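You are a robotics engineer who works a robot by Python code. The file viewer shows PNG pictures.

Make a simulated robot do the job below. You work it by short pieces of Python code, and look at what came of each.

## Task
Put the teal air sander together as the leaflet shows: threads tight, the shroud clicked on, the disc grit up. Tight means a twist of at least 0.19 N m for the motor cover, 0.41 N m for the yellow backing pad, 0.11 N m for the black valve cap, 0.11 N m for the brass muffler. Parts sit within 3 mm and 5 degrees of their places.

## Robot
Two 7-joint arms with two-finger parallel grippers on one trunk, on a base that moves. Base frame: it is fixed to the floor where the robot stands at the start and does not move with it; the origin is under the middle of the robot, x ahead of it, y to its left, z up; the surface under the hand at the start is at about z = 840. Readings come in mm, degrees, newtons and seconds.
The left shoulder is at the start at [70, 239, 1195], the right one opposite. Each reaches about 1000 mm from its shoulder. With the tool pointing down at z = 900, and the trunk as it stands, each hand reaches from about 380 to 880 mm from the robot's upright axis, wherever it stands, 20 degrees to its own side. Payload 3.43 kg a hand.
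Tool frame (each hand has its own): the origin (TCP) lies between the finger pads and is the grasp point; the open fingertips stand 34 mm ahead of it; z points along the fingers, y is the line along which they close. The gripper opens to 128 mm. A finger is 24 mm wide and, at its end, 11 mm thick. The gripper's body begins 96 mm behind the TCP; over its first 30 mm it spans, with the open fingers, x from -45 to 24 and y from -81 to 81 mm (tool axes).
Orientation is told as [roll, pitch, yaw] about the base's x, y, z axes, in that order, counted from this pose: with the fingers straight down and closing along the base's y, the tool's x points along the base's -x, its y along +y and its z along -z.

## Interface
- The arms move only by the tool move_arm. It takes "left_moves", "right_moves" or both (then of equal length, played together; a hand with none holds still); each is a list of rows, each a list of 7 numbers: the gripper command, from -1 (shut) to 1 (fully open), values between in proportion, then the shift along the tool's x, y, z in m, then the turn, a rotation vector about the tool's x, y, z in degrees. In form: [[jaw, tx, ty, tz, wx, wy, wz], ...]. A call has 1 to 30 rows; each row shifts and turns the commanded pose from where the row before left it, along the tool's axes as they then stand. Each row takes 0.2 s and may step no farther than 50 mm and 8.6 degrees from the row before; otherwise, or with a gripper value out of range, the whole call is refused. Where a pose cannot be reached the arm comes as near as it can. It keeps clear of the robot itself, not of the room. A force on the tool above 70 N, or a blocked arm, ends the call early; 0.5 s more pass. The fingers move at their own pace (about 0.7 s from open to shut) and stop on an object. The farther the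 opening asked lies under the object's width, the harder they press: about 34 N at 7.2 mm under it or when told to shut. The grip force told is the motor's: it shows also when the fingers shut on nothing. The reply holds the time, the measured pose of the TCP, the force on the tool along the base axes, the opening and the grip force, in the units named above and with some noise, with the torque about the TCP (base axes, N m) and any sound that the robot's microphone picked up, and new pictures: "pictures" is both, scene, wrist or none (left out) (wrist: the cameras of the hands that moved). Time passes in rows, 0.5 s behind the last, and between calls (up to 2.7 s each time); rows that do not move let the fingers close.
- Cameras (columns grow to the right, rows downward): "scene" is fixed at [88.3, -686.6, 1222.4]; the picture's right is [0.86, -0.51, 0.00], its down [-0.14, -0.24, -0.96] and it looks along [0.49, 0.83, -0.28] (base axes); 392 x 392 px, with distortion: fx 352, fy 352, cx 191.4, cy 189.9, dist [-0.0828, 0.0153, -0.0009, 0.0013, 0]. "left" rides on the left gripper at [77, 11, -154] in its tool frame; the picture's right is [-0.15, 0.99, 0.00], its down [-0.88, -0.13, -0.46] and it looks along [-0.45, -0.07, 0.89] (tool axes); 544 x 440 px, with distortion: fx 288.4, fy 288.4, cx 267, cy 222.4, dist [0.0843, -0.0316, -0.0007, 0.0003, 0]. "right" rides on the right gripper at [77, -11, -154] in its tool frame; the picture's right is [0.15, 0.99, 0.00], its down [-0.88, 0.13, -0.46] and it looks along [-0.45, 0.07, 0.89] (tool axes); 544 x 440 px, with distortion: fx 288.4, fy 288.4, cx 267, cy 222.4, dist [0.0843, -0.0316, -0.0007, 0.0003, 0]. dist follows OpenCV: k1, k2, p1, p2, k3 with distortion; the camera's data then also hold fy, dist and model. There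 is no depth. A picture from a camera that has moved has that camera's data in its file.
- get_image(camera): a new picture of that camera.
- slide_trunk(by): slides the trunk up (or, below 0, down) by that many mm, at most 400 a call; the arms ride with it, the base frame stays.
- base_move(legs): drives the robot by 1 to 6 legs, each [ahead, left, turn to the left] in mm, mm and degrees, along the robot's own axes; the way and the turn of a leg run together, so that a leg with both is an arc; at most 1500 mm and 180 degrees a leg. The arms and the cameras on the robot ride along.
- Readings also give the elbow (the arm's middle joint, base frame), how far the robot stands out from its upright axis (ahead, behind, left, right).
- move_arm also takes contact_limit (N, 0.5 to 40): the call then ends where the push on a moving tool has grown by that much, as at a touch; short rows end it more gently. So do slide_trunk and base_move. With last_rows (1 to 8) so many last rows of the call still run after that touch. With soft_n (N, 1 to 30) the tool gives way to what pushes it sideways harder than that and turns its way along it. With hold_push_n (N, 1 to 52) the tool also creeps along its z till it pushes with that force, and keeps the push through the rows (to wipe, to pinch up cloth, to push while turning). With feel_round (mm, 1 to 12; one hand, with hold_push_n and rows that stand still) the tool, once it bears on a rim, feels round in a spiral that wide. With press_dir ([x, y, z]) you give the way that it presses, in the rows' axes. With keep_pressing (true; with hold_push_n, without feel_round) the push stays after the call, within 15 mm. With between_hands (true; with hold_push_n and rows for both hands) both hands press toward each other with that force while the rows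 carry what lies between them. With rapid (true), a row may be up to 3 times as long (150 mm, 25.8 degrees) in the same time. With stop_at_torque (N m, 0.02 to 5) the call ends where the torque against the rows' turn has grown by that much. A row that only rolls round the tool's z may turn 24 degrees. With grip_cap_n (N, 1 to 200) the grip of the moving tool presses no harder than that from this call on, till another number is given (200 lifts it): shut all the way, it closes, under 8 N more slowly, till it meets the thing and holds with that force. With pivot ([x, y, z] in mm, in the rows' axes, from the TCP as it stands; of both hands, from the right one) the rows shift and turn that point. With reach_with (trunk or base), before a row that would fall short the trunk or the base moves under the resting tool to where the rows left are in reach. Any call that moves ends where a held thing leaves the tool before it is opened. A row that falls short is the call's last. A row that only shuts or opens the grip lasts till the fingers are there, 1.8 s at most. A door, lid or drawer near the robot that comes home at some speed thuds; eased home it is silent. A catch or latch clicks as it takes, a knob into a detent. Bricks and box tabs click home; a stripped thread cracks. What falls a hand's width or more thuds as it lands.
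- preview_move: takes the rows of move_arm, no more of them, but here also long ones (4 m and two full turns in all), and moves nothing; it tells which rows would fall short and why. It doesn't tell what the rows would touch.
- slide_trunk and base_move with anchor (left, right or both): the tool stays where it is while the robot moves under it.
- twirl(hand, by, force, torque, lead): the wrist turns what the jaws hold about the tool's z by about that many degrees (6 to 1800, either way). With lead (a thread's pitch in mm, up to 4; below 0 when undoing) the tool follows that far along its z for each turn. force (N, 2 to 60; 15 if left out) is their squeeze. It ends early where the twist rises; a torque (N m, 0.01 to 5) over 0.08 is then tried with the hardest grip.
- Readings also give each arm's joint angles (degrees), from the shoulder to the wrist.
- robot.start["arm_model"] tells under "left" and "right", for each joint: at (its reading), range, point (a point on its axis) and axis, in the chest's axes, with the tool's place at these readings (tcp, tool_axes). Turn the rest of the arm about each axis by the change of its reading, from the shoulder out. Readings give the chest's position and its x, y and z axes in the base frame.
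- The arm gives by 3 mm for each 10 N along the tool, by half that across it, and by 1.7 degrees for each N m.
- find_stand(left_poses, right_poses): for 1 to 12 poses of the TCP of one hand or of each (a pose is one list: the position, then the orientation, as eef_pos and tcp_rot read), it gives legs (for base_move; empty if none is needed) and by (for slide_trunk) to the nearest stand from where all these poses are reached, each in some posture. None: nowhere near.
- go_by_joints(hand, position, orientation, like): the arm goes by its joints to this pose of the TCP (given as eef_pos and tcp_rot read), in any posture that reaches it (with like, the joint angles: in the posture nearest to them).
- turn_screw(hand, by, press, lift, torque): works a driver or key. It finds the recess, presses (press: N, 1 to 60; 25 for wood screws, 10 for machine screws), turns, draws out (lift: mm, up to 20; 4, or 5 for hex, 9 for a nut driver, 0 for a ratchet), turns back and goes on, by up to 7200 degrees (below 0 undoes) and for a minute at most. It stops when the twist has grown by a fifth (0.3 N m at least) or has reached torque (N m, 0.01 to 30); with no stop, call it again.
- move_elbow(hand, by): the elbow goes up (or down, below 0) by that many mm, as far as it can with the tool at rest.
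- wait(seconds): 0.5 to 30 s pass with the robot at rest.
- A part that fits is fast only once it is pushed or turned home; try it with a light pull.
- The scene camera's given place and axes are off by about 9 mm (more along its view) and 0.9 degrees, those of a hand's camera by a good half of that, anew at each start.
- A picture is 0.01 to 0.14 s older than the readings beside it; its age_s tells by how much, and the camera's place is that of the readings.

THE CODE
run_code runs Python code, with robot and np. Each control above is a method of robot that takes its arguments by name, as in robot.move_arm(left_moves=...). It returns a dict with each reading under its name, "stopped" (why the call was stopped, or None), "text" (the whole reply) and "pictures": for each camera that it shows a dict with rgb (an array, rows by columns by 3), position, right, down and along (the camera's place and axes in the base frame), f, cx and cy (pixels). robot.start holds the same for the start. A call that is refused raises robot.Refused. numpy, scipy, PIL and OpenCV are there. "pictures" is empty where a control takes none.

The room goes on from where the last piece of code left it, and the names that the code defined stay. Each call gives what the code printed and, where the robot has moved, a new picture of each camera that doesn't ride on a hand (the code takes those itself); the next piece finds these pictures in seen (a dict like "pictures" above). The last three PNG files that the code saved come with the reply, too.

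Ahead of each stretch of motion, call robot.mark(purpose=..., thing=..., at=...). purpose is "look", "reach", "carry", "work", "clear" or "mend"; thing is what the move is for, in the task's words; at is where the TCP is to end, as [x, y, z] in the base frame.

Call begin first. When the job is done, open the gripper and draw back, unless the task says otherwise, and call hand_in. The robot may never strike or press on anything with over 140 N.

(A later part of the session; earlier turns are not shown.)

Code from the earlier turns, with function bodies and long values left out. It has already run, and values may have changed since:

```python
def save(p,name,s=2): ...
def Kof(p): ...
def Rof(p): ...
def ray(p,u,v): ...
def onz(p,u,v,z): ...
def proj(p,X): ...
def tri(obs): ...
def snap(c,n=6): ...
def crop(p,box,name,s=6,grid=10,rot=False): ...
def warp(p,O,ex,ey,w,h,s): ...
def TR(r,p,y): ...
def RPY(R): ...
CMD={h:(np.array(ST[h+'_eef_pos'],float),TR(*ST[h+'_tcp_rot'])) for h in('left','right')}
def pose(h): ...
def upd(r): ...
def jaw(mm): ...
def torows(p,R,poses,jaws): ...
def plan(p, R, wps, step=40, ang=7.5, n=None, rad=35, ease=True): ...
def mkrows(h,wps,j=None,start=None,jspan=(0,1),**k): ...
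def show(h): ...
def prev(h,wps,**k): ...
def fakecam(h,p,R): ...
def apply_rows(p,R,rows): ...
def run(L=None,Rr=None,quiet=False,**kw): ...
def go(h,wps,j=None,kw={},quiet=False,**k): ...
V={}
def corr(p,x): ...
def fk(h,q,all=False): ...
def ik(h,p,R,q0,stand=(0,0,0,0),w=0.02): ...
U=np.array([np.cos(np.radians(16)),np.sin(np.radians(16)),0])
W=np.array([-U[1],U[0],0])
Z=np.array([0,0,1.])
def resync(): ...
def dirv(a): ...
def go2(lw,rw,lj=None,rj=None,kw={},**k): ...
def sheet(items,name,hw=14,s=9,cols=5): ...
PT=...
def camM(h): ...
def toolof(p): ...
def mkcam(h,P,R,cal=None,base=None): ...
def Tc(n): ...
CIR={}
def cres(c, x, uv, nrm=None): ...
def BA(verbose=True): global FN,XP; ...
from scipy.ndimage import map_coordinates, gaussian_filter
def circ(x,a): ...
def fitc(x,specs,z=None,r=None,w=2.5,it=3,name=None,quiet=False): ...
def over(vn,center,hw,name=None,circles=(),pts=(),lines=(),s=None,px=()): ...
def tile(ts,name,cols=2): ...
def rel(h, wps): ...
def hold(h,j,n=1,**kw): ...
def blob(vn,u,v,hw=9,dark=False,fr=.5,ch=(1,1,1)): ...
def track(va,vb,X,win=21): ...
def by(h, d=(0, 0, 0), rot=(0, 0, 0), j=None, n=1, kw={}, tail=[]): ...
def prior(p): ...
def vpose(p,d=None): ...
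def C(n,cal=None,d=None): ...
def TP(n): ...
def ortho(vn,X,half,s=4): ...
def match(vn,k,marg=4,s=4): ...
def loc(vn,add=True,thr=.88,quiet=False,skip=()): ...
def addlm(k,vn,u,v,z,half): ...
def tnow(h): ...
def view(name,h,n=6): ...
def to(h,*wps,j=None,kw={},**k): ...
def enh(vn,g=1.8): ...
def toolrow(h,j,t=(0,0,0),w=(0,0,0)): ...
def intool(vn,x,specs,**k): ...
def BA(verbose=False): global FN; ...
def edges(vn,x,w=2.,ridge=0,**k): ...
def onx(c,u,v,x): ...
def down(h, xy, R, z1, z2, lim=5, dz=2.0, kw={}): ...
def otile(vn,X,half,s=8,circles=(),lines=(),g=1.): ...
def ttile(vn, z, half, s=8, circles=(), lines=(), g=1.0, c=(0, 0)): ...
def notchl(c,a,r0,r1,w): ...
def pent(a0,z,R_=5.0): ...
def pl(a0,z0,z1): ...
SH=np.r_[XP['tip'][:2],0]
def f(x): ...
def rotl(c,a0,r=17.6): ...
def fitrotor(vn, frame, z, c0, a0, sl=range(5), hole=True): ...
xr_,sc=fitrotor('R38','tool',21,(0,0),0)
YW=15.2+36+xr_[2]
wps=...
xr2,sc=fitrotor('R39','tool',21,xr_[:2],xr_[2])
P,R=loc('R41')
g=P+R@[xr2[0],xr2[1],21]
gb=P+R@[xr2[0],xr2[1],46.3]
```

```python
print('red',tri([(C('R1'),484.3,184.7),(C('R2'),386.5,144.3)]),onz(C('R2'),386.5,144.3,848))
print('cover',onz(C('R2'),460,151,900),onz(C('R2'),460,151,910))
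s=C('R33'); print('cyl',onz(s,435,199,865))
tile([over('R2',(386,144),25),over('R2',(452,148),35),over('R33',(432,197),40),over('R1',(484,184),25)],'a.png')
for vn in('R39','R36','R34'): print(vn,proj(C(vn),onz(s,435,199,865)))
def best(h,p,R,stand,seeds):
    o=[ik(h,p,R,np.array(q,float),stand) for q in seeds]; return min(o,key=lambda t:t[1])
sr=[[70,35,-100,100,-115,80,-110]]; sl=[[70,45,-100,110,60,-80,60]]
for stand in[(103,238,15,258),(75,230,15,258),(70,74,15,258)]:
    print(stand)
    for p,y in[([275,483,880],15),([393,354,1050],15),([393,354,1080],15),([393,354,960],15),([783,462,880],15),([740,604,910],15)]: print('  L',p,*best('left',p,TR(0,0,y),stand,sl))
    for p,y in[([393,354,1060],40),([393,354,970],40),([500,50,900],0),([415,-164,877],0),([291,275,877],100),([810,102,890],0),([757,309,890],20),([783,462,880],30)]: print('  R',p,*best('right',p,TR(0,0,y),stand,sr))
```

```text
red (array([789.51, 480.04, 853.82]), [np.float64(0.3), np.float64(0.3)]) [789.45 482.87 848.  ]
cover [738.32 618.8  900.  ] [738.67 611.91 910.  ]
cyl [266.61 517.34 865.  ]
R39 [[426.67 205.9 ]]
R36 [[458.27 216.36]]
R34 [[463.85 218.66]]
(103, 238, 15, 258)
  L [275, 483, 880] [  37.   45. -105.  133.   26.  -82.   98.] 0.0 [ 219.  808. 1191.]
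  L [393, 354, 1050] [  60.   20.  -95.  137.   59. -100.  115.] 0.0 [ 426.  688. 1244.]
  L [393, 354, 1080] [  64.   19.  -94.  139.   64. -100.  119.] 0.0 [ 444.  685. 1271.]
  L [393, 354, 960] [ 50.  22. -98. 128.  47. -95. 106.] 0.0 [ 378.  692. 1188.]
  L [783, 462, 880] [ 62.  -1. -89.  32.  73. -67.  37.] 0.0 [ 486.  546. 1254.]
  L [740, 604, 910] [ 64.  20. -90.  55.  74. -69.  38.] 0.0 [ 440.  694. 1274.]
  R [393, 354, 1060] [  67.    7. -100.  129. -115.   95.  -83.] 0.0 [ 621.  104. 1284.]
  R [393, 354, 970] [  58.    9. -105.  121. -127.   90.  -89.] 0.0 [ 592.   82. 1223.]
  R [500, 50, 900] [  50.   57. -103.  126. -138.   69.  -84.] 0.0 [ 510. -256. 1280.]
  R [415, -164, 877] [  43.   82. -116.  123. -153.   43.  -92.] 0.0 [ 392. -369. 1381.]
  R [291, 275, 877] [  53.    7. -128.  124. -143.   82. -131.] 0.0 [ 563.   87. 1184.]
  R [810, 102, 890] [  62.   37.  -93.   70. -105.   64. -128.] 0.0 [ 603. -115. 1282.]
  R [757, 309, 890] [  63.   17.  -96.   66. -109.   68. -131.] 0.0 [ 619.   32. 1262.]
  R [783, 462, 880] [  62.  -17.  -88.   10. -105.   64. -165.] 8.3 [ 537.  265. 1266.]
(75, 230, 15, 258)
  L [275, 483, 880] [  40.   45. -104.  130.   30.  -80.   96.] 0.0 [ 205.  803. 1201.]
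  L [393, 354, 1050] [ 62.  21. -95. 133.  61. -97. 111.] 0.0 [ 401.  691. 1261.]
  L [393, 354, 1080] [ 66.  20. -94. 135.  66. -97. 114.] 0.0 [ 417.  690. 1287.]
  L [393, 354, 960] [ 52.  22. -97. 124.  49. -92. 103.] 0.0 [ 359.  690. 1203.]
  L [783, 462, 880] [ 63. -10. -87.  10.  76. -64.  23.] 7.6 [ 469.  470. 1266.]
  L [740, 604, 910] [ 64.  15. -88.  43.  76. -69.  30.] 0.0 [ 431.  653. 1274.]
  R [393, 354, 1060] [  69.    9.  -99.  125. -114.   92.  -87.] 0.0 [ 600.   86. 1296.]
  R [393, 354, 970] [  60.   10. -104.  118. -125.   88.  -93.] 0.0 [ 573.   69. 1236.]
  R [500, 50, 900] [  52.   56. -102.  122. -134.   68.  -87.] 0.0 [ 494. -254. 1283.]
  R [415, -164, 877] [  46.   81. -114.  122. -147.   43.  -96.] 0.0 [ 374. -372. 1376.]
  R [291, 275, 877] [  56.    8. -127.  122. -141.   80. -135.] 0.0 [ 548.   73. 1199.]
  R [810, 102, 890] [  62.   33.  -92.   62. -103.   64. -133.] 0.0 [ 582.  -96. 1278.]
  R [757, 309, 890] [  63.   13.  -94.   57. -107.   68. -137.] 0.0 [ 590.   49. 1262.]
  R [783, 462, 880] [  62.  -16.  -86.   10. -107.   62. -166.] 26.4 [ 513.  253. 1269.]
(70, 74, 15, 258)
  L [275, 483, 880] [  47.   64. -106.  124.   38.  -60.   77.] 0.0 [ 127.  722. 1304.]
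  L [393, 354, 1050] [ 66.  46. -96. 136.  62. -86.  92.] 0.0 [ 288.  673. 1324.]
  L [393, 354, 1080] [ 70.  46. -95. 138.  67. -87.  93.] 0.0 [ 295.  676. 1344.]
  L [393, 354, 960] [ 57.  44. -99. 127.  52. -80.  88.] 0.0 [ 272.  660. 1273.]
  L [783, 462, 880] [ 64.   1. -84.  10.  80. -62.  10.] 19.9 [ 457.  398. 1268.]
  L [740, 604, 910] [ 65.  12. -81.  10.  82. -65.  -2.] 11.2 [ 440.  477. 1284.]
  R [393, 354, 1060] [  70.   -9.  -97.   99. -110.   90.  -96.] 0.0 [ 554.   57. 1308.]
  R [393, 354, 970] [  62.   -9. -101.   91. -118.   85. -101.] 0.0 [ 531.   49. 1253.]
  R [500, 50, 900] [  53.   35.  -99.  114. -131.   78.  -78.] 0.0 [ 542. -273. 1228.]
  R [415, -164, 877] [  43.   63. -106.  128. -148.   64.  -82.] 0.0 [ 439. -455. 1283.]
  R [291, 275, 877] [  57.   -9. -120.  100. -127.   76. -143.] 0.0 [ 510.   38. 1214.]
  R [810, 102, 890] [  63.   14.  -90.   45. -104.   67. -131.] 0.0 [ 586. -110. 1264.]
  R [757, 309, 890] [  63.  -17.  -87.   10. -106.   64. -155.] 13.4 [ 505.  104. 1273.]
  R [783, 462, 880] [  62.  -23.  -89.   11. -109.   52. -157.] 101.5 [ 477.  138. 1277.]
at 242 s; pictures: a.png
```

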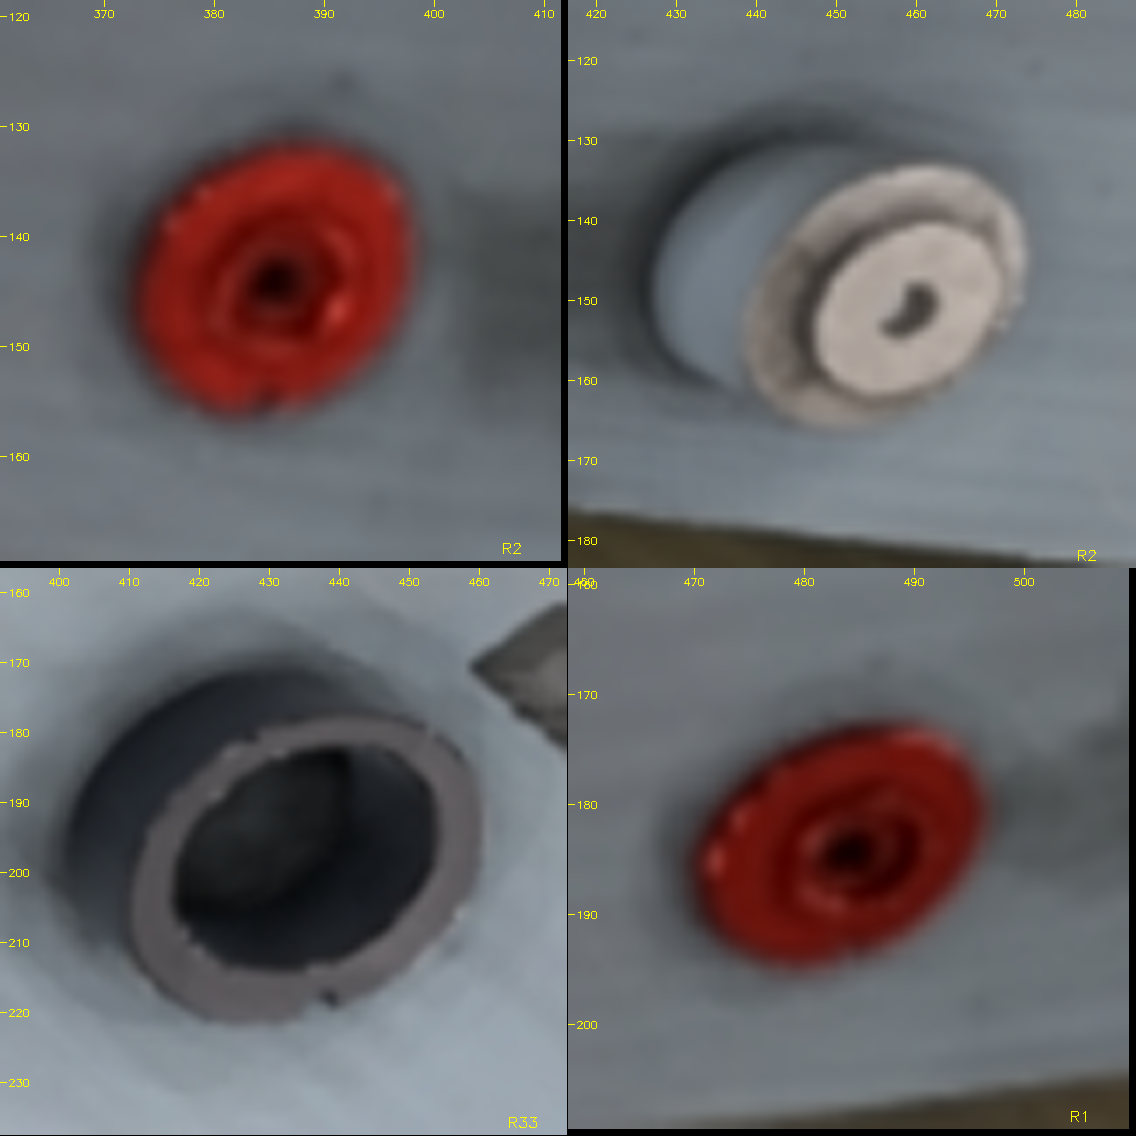

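```python
xcy=fitc([266.6,517.3,865,28.8],{v:dict(pol=1,arc='far') for v in('R33','R36','R39')},z=865.5,w=3)
xcb=fitc([266.6,517.3,865,21],{v:dict(pol=1) for v in('R33','R36','R39')},z=865.5,w=3)
tile([otile(v,xcy[:3],34,circles=[xcy,xcb],g=1.5) for v in('R33','R36','R39','R34')],'a.png')
print('TR',tri([(C('L0'),306,273),(C('L2'),14.5,192),(C('R2'),477,70)]))
print('TL',tri([(C('L1'),395,295),(C('L2'),345.5,148.5)]))
print('BR',tri([(C('L0'),246,79),(C('R22'),413.5,213),(C('R21'),107,81)]))
print('stand',onz(C('R2'),394.5,91.5,841),onz(C('R2'),543,108,841))
save(V['L3'],'b.png')
```

```text
[267.99 517.52 865.5   29.33] rms {'R33': (23, 0.19), 'R36': (23, 0.22), 'R39': (24, 0.22)}
 [266.28 516.39 865.5   20.96] rms {'R33': (48, 0.25), 'R36': (47, 0.2), 'R39': (48, 0.2)}
TR (array([ 647.04,  421.18, 1104.22]), [np.float64(0.3), np.float64(1.3), np.float64(1.4)])
TL (array([ 528.33,  822.23, 1106.99]), [np.float64(0.0), np.float64(0.0)])
BR (array([501.89, 380.34, 844.49]), [np.float64(2.6), np.float64(1.0), np.float64(1.6)])
stand [684.67 434.56 841.  ] [588.79 762.81 841.  ]
at 242 s; pictures: a.png, b.png
```

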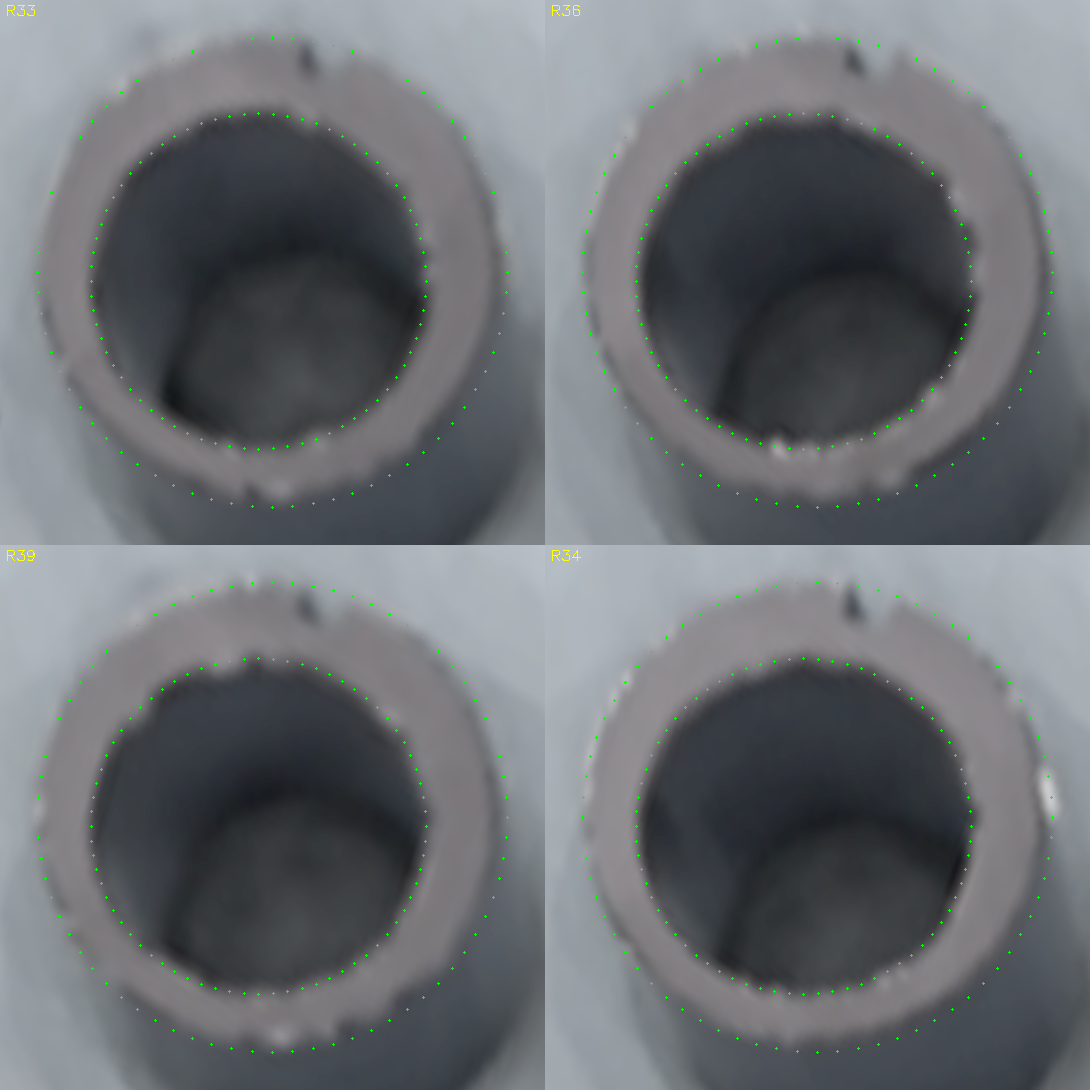

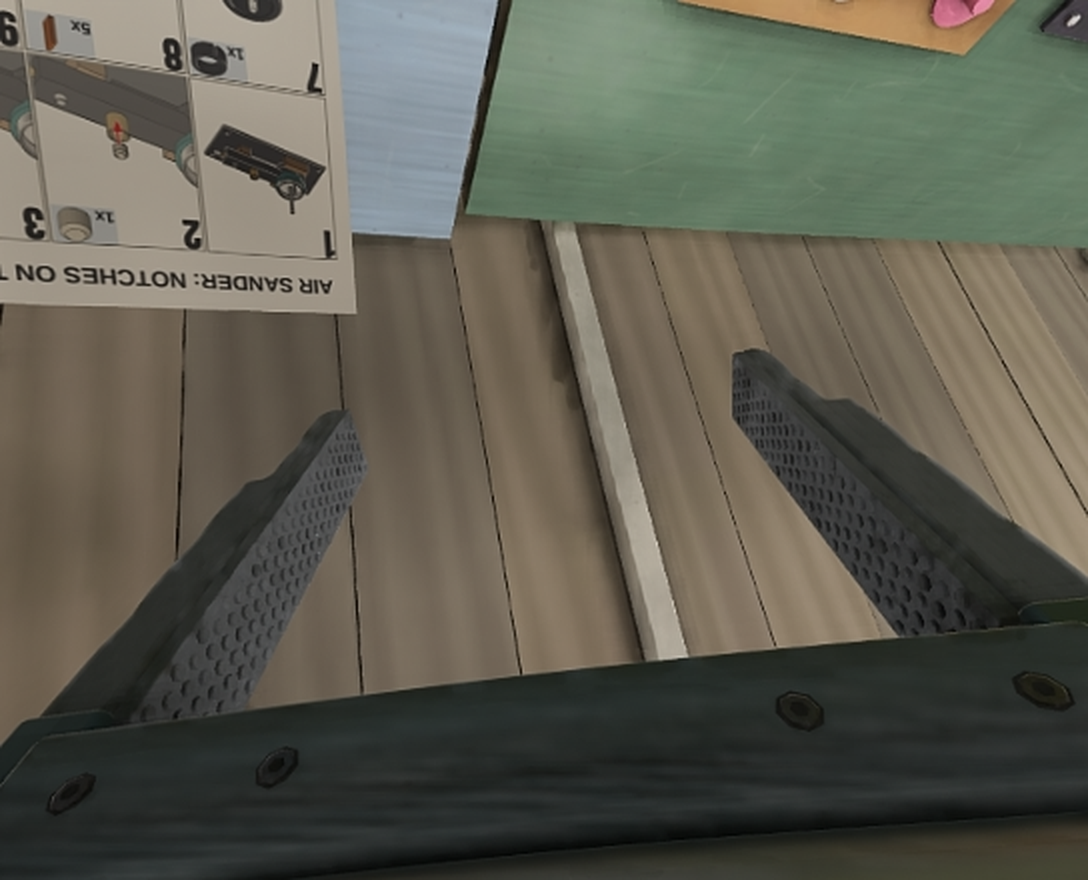

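```python
robot.mark(purpose='clear',thing='rotor',at=[393,353,1045])
r=run(Rr=[toolrow('right',jaw(44)),toolrow('right',jaw(44),(0,0,-4)),toolrow('right',jaw(44),(0,0,-26)),toolrow('right',jaw(42),(0,0,-36)),toolrow('right',jaw(40),(0,0,-19))])
view('R42','right'); P,R=loc('R42'); view('L29','left'); loc('L29',quiet=True)
g=np.array([SH[0],SH[1],936.5])
xt=fitc([*g,17.7],{'R42':dict(ch=[-1,0,1],arc=[(-30,20),(80,130)]),'L29':dict(pol=-1,arc=[(300,345),(20,60),(90,150)])},r=17.7)
tile([over(enh('R42',1.2),g,36,circles=[[*g,17.7]]),over('L29',g-[0,0,12],45,circles=[[*g,17.7],[g[0],g[1],911.3,17.7]])],'a.png'); del V['tmp']
```

```text
right pos [ 392.6  354.7 1044.7] rot [ 0.   0.3 51.7] F [0.0, 0.3, -0.3] T [0.02, 0.01, 0.0] open 40.1 grip 0.1 q [67.2, -11.3, -100.9, 107.4, -113.0, 91.1, -95.9] stop None
   err [0.14 1.66 0.6 ]
    ["right joints allow a turn about the tool's z of: [280.0, -80.0]"]
R42 d [-0.17 -0.63  0.03  0.03 -0.01 -0.01] {'boltA': [0.0, 0.4], 'boltD': [0.1, 0.1], 'boltC': [-0.1, -0.0], 'mufT': [0.0, -0.4], 'blk': [-0.1, -0.1]}
    R42 pose [ 392.08  353.94 1044.27] [-0.01  0.21 51.64] n 5
 [393.42 353.99 937.21  17.7 ] rms {'R42': (10, 0.15), 'L29': (16, 0.3)}
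at 244 s; pictures: scene, a.png
```

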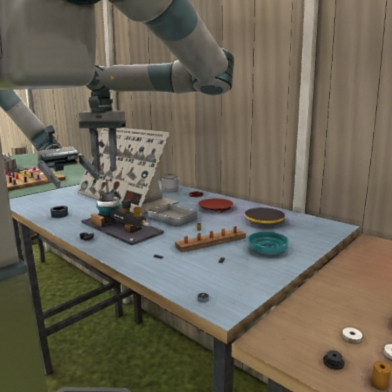

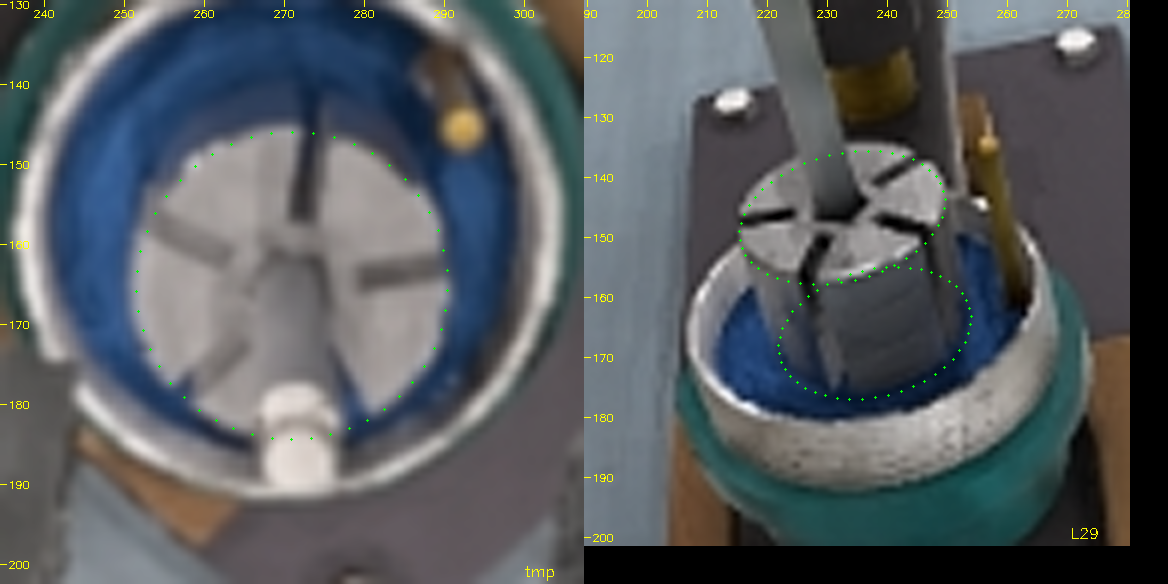

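```python
xs,sc=fitrotor('R42','base',937.2,SH[:2],15.5); print(xs,sc); print(fitrotor('L29','base',937.2,SH[:2],15.5))
robot.mark(purpose='reach',thing='cylinder',at=[267.6,518.2,886])
r=upd(robot.base_move(legs=[[0,150,0]],anchor='right')); print(r['text']); resync()
view('L30','left'); loc('L30',add=False); save(V['L30'],'a.png')
```

```text
[392.98 353.71  15.17] 4.675022208935215
(array([393.59, 352.47,  15.42]), np.float64(5.414157178646323))
clock: 248.0
left_eef_pos: [283.1, 630.3, 978.8]
left_tcp_rot: [-0.3, 65.9, 104.7]
left_ft_force: [0.3, 0.8, -0.7]
left_wrist_torque: [-0.01, -0.01, -0.02]
left_opening: 128.3
left_grasp_force: 0.0
left_joint angles: [26.7, 79.7, -88.7, 105.1, 163.8, -44.2, 37.3]
left_elbow: [52.2, 907.1, 1355.7]
right_eef_pos: [392.7, 355.0, 1044.5]
right_tcp_rot: [0.1, 0.3, 51.7]
right_ft_force: [0.3, -0.6, 0.6]
right_wrist_torque: [-0.01, 0.03, -0.01]
right_opening: 40.1
right_grasp_force: 0.0
right_joint angles: [68.1, 7.6, -103.5, 129.0, -116.9, 91.5, -93.0]
right_elbow: [626.6, 105.8, 1287.7]
trunk travel left (down, up): [-934.0, 6.0]
robot x, y, heading: [109.7, 241.4, 14.9]
stands out: [555.0, 299.0, 728.0, 344.0]
chest position: [107.6, 246.1, 1453.0]
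chest axes: [[0.9658, 0.2591, -0.0026], [-0.2591, 0.9658, -0.0018], [0.0021, 0.0025, 1.0]]
L30 d [ 0.06 -0.12 -0.58  0.03  0.01  0.05] {'boltB': [-0.0, -0.0], 'cw': [-0.4, 0.1], 'boltD': [0.1, -0.1], 'boltC': [0.2, 0.1]}
    L30 pose [283.61 629.82 978.47] [ -0.29  65.89 104.74] n 4
at 248 s; pictures: scene, a.png
```

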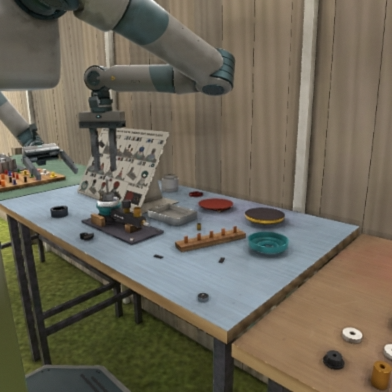

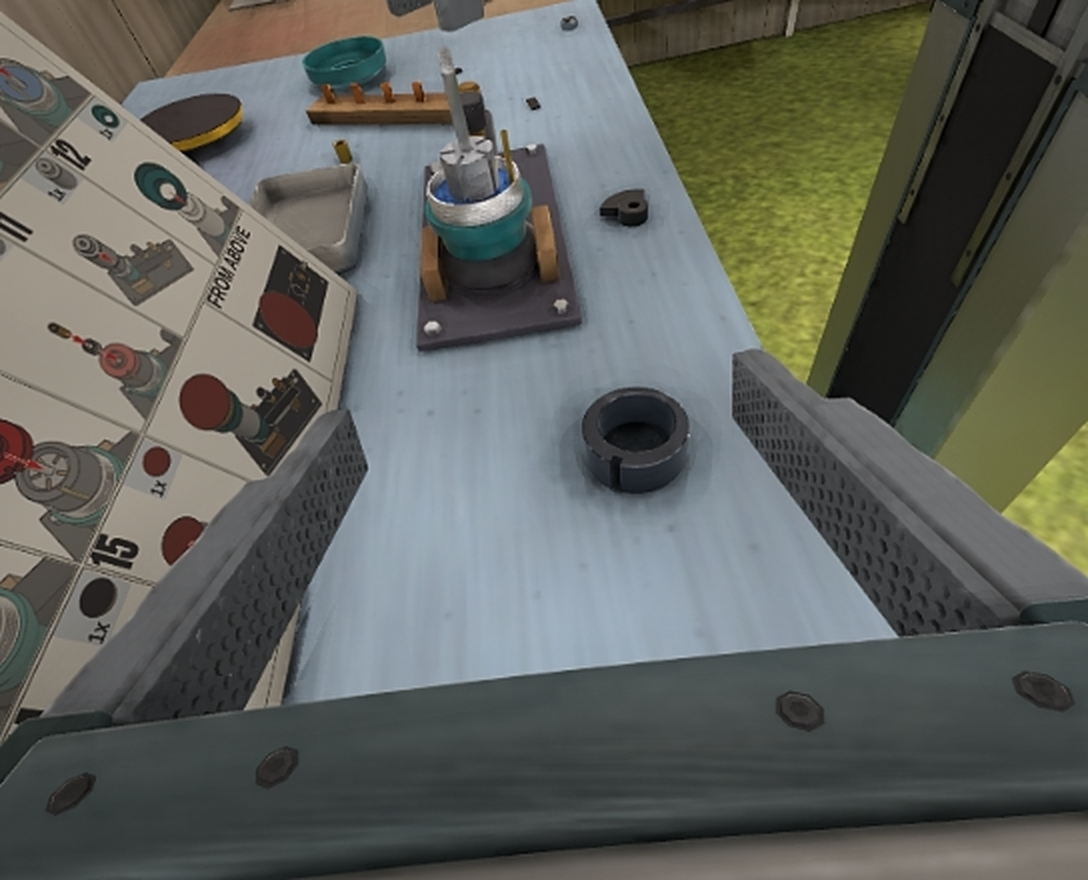

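```python
crop(V['R3'],(395,145,544,285),'a.png',8)
crop(V['R28'],(390,140,544,270),'b.png',8)
crop(V['L17'],(135,60,250,105),'c.png',11,5)
xcy=fitc([267.6,518.2,865.5,28.6],{'R33':dict(pol=1,arc='far'),'R36':dict(pol=1,arc='far'),'R39':dict(pol=1,arc='far'),'L30':dict(pol=1,arc='far')},w=2)
```

```text
[267.36 519.23 863.44  29.41] rms {'R33': (23, 0.19), 'R36': (23, 0.29), 'R39': (23, 0.29), 'L30': (24, 0.09)}
at 248 s; pictures: a.png, b.png, c.png
```

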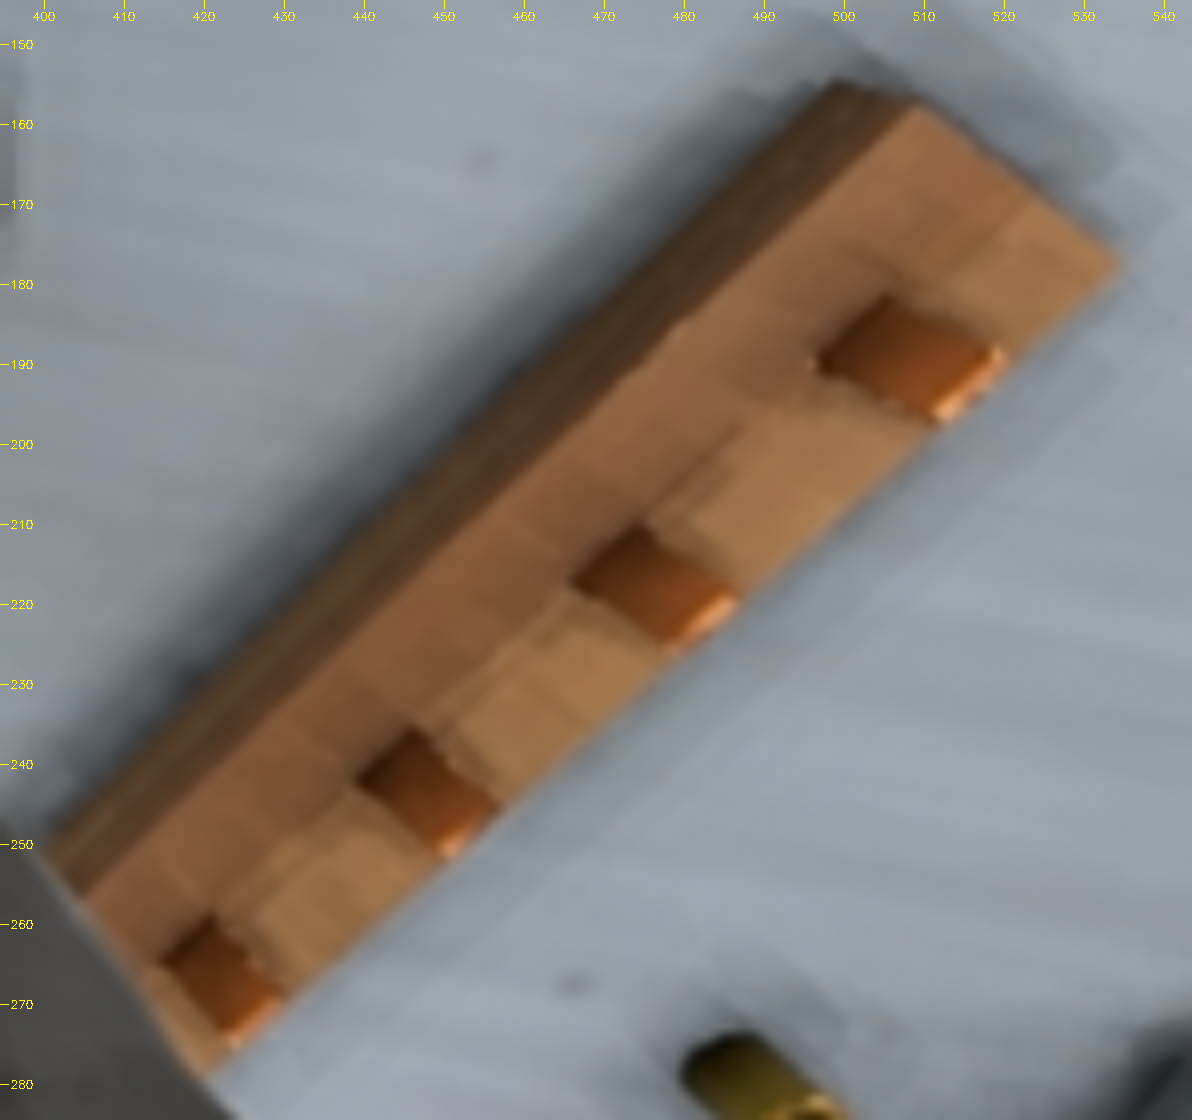

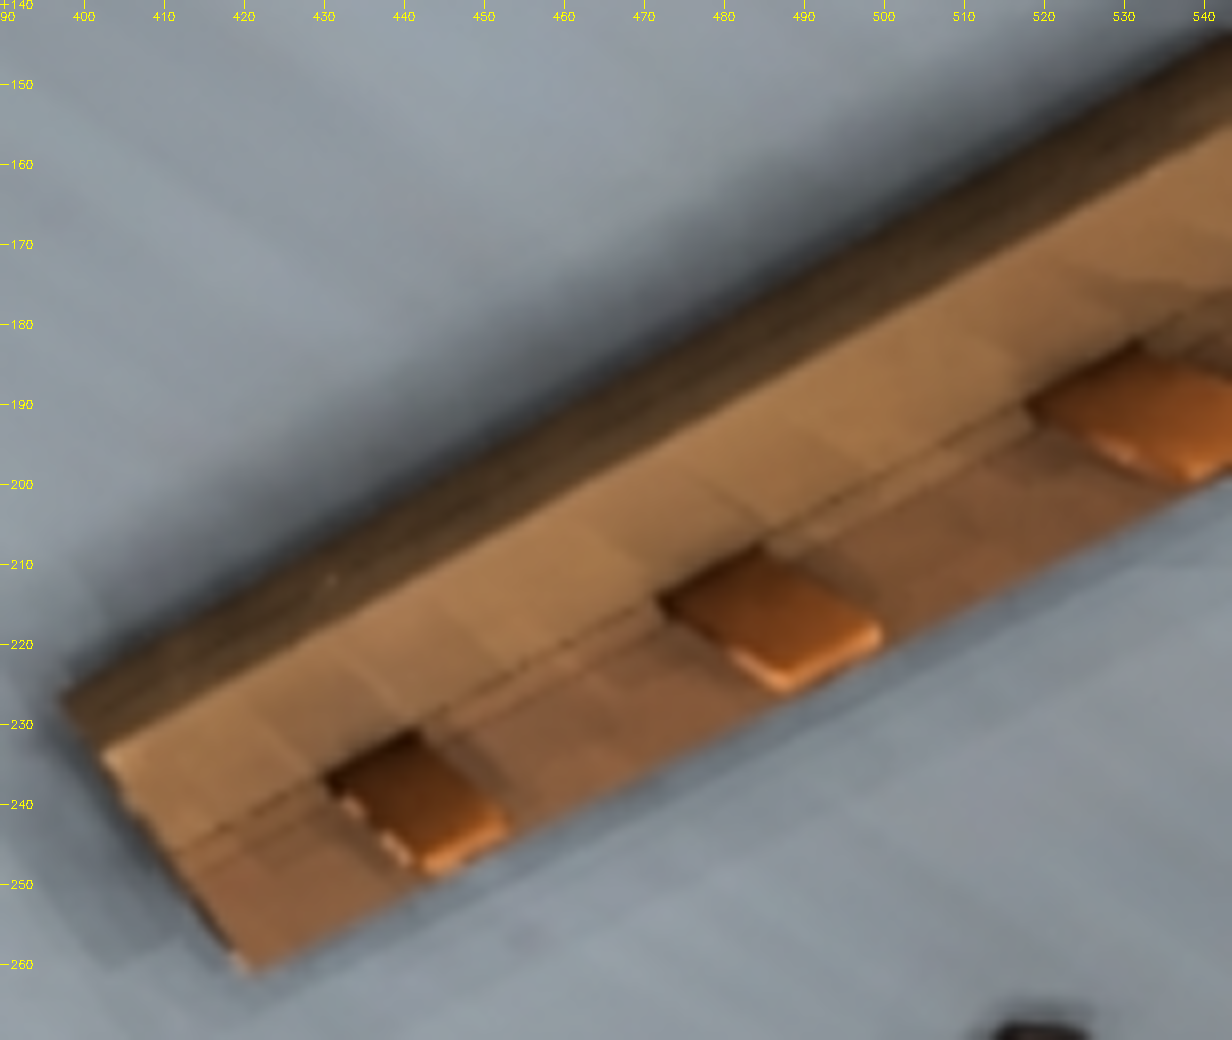

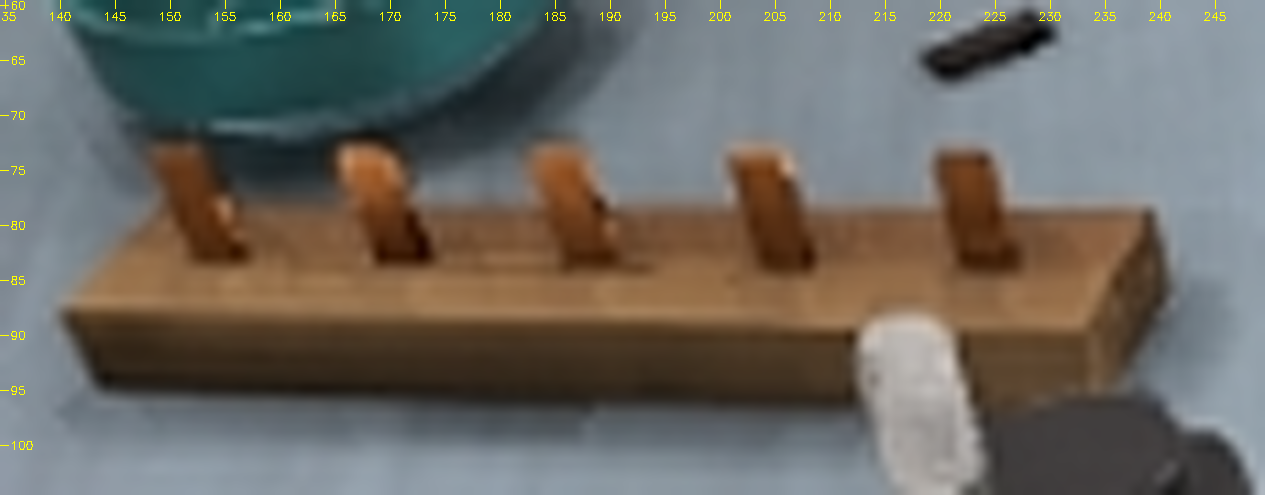

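```python
PT['v1']={'R3':(515.7,192.8),'R28':(447.3,245.3),'L17':(221.8,73.5)}
PT['v2']={'R3':(482.2,222.2),'R28':(493.2,221.7),'L17':(203.3,73.2)}
PT['v3']={'R3':(453.7,248),'L17':(185.1,73.0)}
PT['v4']={'R3':(426.8,271.8),'L17':(167.6,72.9)}
PT['rk1']={'R3':(535,177),'R28':(402.5,234),'L17':(233.3,89.5)}
PT['rk2']={'R3':(509.3,157.5),'R28':(421,261.8),'L17':(239,78.5)}
BA()
for k in('v1','v2','v3','v4','rk1','rk2'): print(k,XP[k],{v:(proj(C(v),XP[k])[0]-uv).round(1).tolist() for v,uv in PT[k].items()})
print('v5',onz(C('L17'),150.6,72.8,XP['v4'][2]),onz(C('R0'),357.5,120.5,XP['v4'][2]))
d=XP['v4']-XP['v1']; print(np.degrees(np.arctan2(d[1],d[0])),np.linalg.norm(d)/3)
d=XP['rk1']-XP['rk2']; print(np.degrees(np.arctan2(d[1],d[0])),np.linalg.norm(d))
print(XP['tip'],XP['pin'],CIR['rim']['x'])
```

```text
BA rms 0.47 {'left': array([ 4.08, -1.89,  4.22, -0.26, -0.2 ,  0.35]), 'right': array([-5.47, -3.41,  3.28, -0.01,  0.08,  0.26])} [-0.46  0.68 -0.56] sd [0.36 0.29 0.59 0.04 0.05 0.06 0.27 0.21 0.43 0.04 0.05 0.04]
v1 [507.3   65.22 873.08] {'R3': [0.0, 0.1], 'R28': [0.0, -0.0], 'L17': [0.2, 0.0]}
v2 [545.41  62.33 873.  ] {'R3': [0.2, -0.3], 'R28': [0.2, 0.0], 'L17': [-0.1, 0.4]}
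v3 [582.75  59.54 874.  ] {'R3': [-0.0, 0.0], 'L17': [0.0, 0.0]}
v4 [620.86  56.62 874.04] {'R3': [0.0, -0.1], 'L17': [-0.1, -0.0]}
rk1 [484.92  85.93 854.21] {'R3': [-0.0, -0.1], 'R28': [-0.0, 0.0], 'L17': [-0.2, -0.0]}
rk2 [482.52  47.03 854.65] {'R3': [0.1, -0.1], 'R28': [0.2, -0.3], 'L17': [0.5, -0.2]}
v5 [658.32  53.98 874.04] [659.11  51.5  874.04]
-4.3313537489457605 37.96435308624052
86.46691646241901 38.97336505327297
[392.92 354.01 993.61] [367.3  346.04 945.66] [392.85 353.8  917.78  31.23]
at 248 s; pictures: none, as the robot has not moved
```

```python
CY=np.array([267.5,518.6,865.3]); RA=-4.2; VN=[np.r_[XP['v1'][:2]+37.95*k*dirv(RA)[:2],873.5] for k in range(5)]
lw=[([275,570,985],TR(0,22,30)),([267.5,519,935],TR(0,0,-60)),([CY[0],CY[1],888.3],TR(0,0,-73))]
h1=VN[0]+7*dirv(RA)
rw=[([420,290,1045],TR(0,0,38)),([h1[0],h1[1]+10,960],TR(0,0,0)),([h1[0],h1[1],925],TR(0,0,RA))]
prev('left',lw,step=40,ang=8.2); prev('right',rw,step=40)
poses,_=plan(*CMD['left'],lw,step=40,ang=8.2)
for p,R in poses[::3]:
    pts=np.array([p+R@np.array(t) for t in([0,75,34],[0,-75,34],[110,11,-154],[0,0,-236])]); print(RPY(R).round(),(pts@np.c_[U,W,Z]).round().tolist())
```

```text
25 rows
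every row is in reach
10 rows
every row is in reach
[-3. 64. 98.] [[368.0, 501.0, 962.0], [517.0, 488.0, 966.0], [437.0, 616.0, 1145.0], [459.0, 737.0, 1083.0]]
[-11.  51.  72.] [[361.0, 516.0, 951.0], [496.0, 452.0, 969.0], [432.0, 571.0, 1160.0], [502.0, 684.0, 1125.0]]
[-9. 38. 53.] [[367.0, 531.0, 947.0], [468.0, 423.0, 966.0], [415.0, 526.0, 1169.0], [523.0, 612.0, 1165.0]]
[-3. 26. 37.] [[383.0, 541.0, 950.0], [439.0, 402.0, 958.0], [389.0, 486.0, 1170.0], [517.0, 527.0, 1196.0]]
[-2. 19. 15.] [[407.0, 538.0, 942.0], [407.0, 389.0, 948.0], [364.0, 483.0, 1158.0], [495.0, 474.0, 1200.0]]
[-5. 13. -8.] [[434.0, 522.0, 926.0], [375.0, 385.0, 937.0], [356.0, 504.0, 1138.0], [469.0, 448.0, 1193.0]]
[ -4.   7. -31.] [[457.0, 493.0, 912.0], [348.0, 390.0, 923.0], [361.0, 522.0, 1116.0], [438.0, 431.0, 1185.0]]
[ -1.   1. -54.] [[471.0, 455.0, 903.0], [330.0, 403.0, 906.0], [378.0, 533.0, 1095.0], [408.0, 425.0, 1174.0]]
[  0.   0. -73.] [[475.0, 426.0, 854.0], [325.0, 423.0, 854.0], [409.0, 535.0, 1042.0], [400.0, 425.0, 1124.0]]
at 248 s; pictures: scene
```

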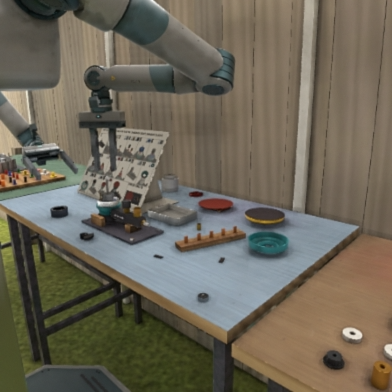

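```python
robot.mark(purpose='reach',thing='cylinder',at=[CY[0],CY[1],888])
r=go2(rel('left',lw),rel('right',rw),jaw(78),jaw(20),step=40,ang=8.2)
view('L31','left'); view('R43','right'); loc('L31'); save(V['L31'],'b.png'); save(V['R43'],'c.png')
P,R=TP('L31'); zt=P[2]-865.3
xo,to_=intool('L31',[*CY,28.8],dict(pol=1,arc='far'),z=865.3,w=3); xi,ti=intool('L31',[*(CY+[-1.3,-1.8,0]),21],dict(pol=1),z=865.3,w=3); print(xo,to_,xi,ti)
tile([ttile('L31',zt,36,s=12,circles=[[*to_[:2],xo[3]],[*ti[:2],xi[3]]],lines=[notchl(to_,30,24,29,5.3)],g=1.7)],'a.png',1)
```

```text
left pos [267.7 516.6 888.7] rot [ -0.2   0.1 -72.9] F [0.2, -0.3, 0.1] T [0.02, 0.02, 0.0] open 78.3 grip 0.0 q [53.2, 45.4, -125.3, 134.8, 25.0, -73.9, 21.0] stop None
   err [ 0.71 -2.48  0.07]
right pos [514.7  64.1 926.8] rot [-0.1  0.2 -4.2] F [-0.9, -0.2, -0.1] T [0.01, 0.04, -0.01] open 20.4 grip 0.1 q [54.5, 57.0, -103.9, 127.9, -134.4, 70.7, -79.3] stop None
   err [ 0.08 -0.74  1.39]
    ["left joints allow a turn about the tool's z of: [210.0, -260.0]", "right joints allow a turn about the tool's z of: [310.0, -110.0]"]
    L31 pose [267.68 516.75 888.52] [ -0.17   0.08 -72.89] n 0
[267.32 518.73 865.3   29.3 ] [ 1.97  0.3  23.23] [266.42 516.29 865.3   21.09] [-0.1  -1.27 23.23]
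at 254 s; pictures: scene, b.png, c.png, a.png
```

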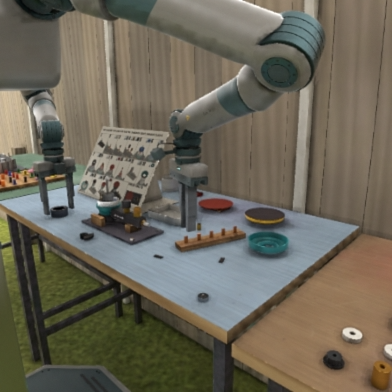

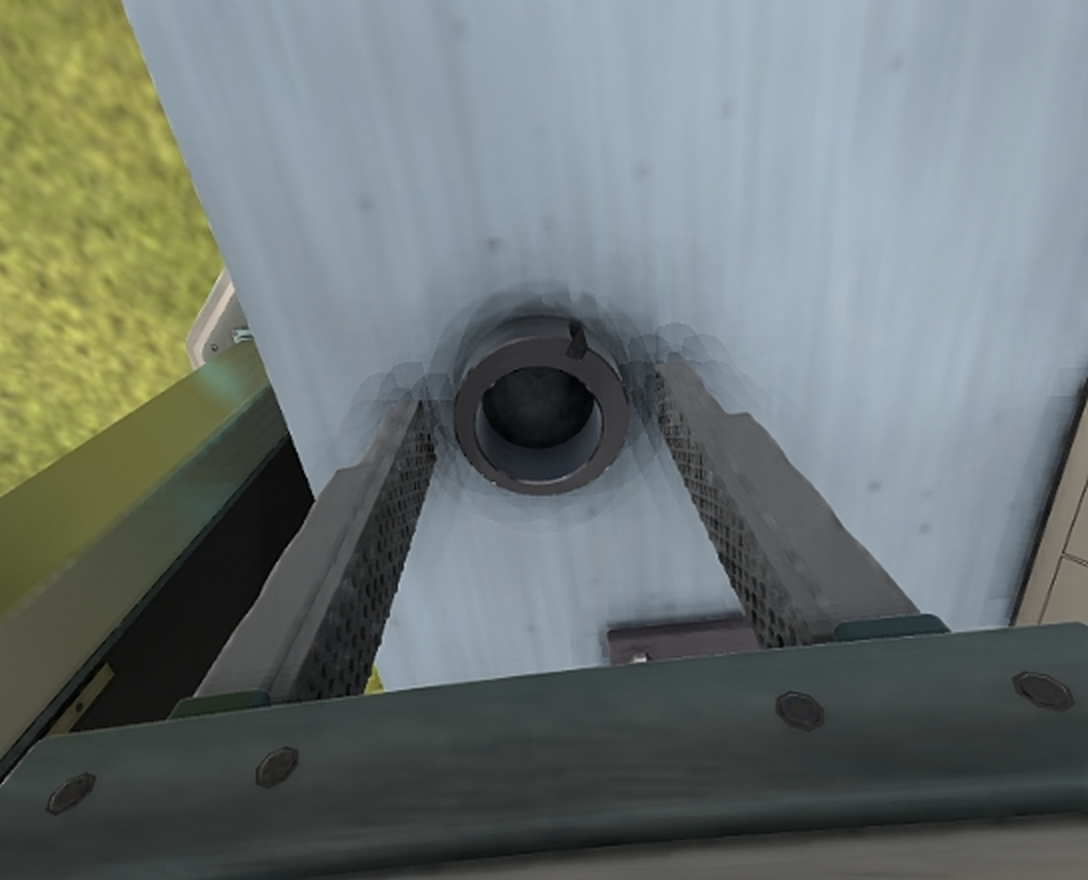

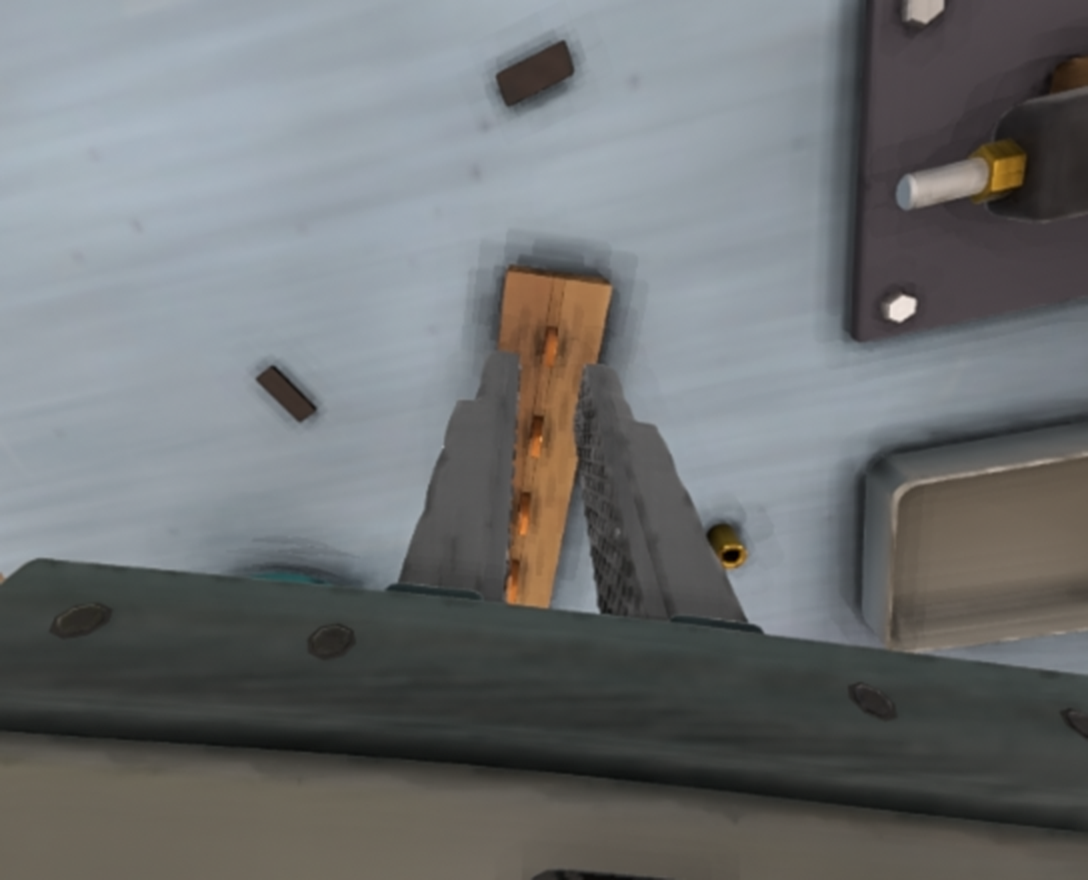

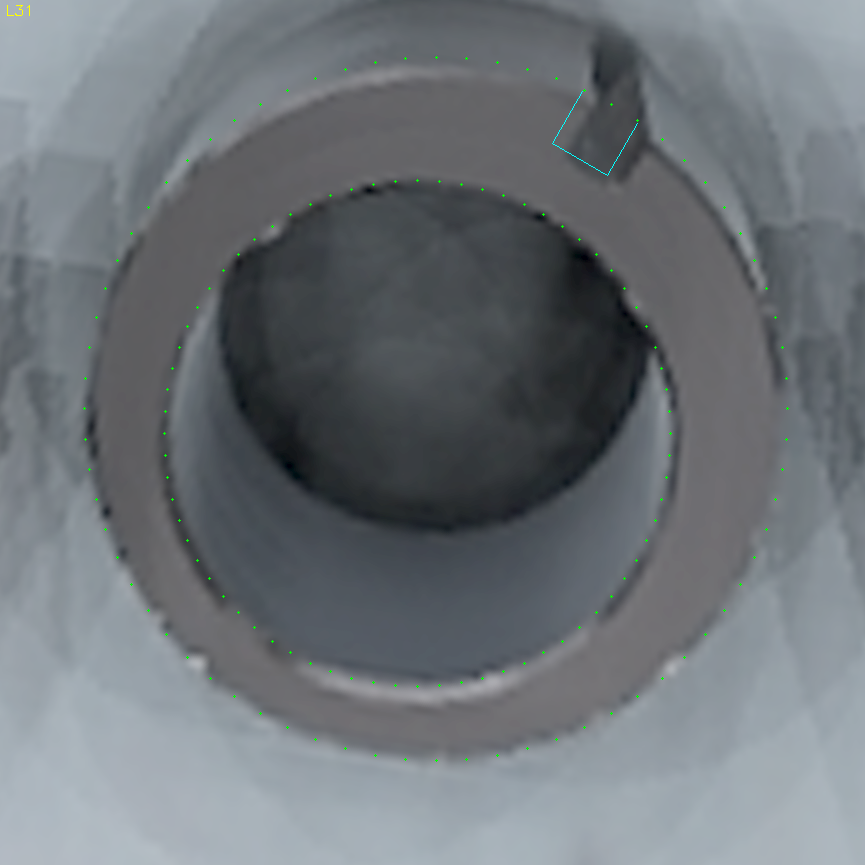

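```python
r=run(L=[toolrow('left',jaw(68),(1.4,.25,0)),toolrow('left',-1)],grip_cap_n=22)
view('L32','left'); P,R=TP('L32')
xo,to_=intool('L32',[*(P+R@[0,0,23.2]),28.8],dict(pol=1,arc='far'),z=P[2]-23.2,r=28.8,w=3); print(to_)
tile([ttile('L32',23.2,36,s=12,circles=[[0,0,28.8],[-1.9,-1.1,21.2]],lines=[notchl([0,0],32.5,24.2,29,5.3)],g=1.7)],'a.png',1)
```

```text
left pos [268.9 518.3 886.9] rot [  0.   -0.3 -72.9] F [0.9, 0.8, 0.3] T [0.01, -0.05, 0.0] open 57.5 grip 20.8 q [53.1, 45.7, -125.3, 134.9, 24.6, -73.6, 20.9] stop None
   err [ 2.08 -2.19 -1.73]
    ["left joints allow a turn about the tool's z of: [210.0, -260.0]"]
[ 0.41  0.34 23.2 ]
at 256 s; pictures: scene, a.png
```

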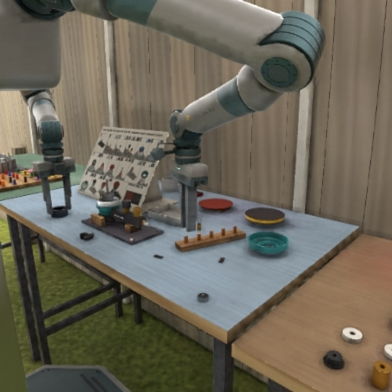

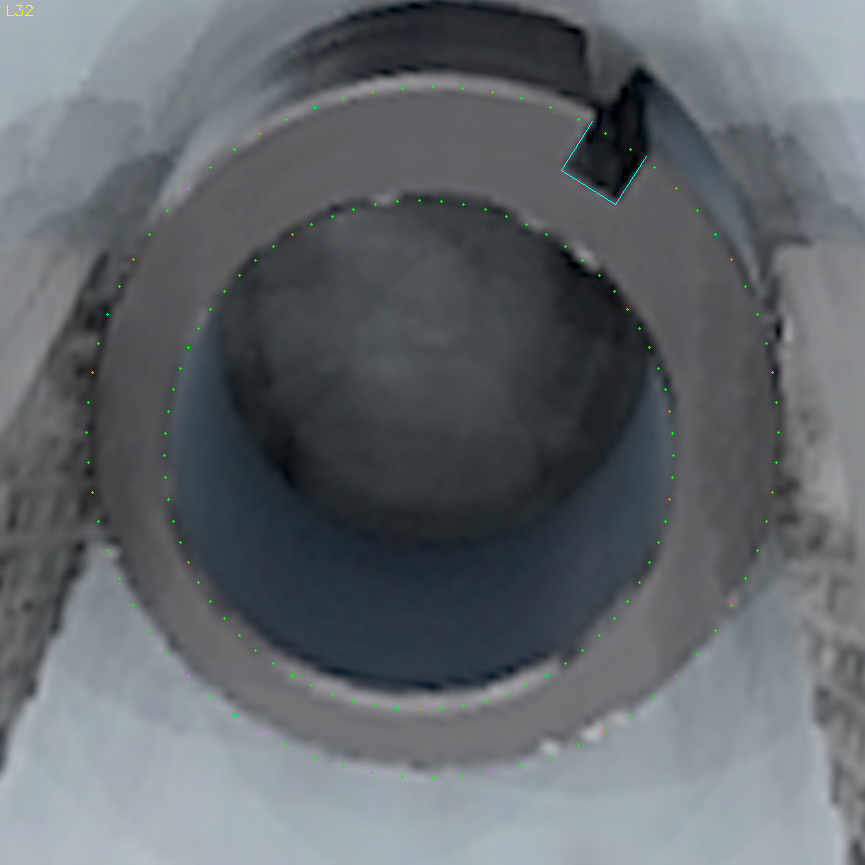

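```python
SH=np.r_[(XP['tip'][:2]+CIR['rim']['x'][:2])/2,0]; PIN=XP['pin'].copy(); print(np.degrees(np.arctan2(*(PIN-SH)[1::-1]))%360)
Rc=TR(0,0,49.9); tg=SH-Rc@[.45,.25,0]
wps=[([270,515,950],TR(0,0,-58)),([335,430,1058],TR(0,0,12)),([tg[0],tg[1],1058],TR(0,0,45)),([tg[0],tg[1],999],Rc)]
prev('left',wps,step=36,ang=8.2,rad=22)
```

```text
197.08931169127828
18 rows
left hand would fall short: row 3, 4, 5, 6, 7, 8, 9, 10, 11, 12, 13, 14, 15 (row 3: joint 4 at its end (1 is at the shoulder); short by 6.0 mm and 2.0 degrees; another posture of the arm reaches the last pose; with reach_with the robot looks for a place from which the rows are in reach)
at 256 s; pictures: scene
```

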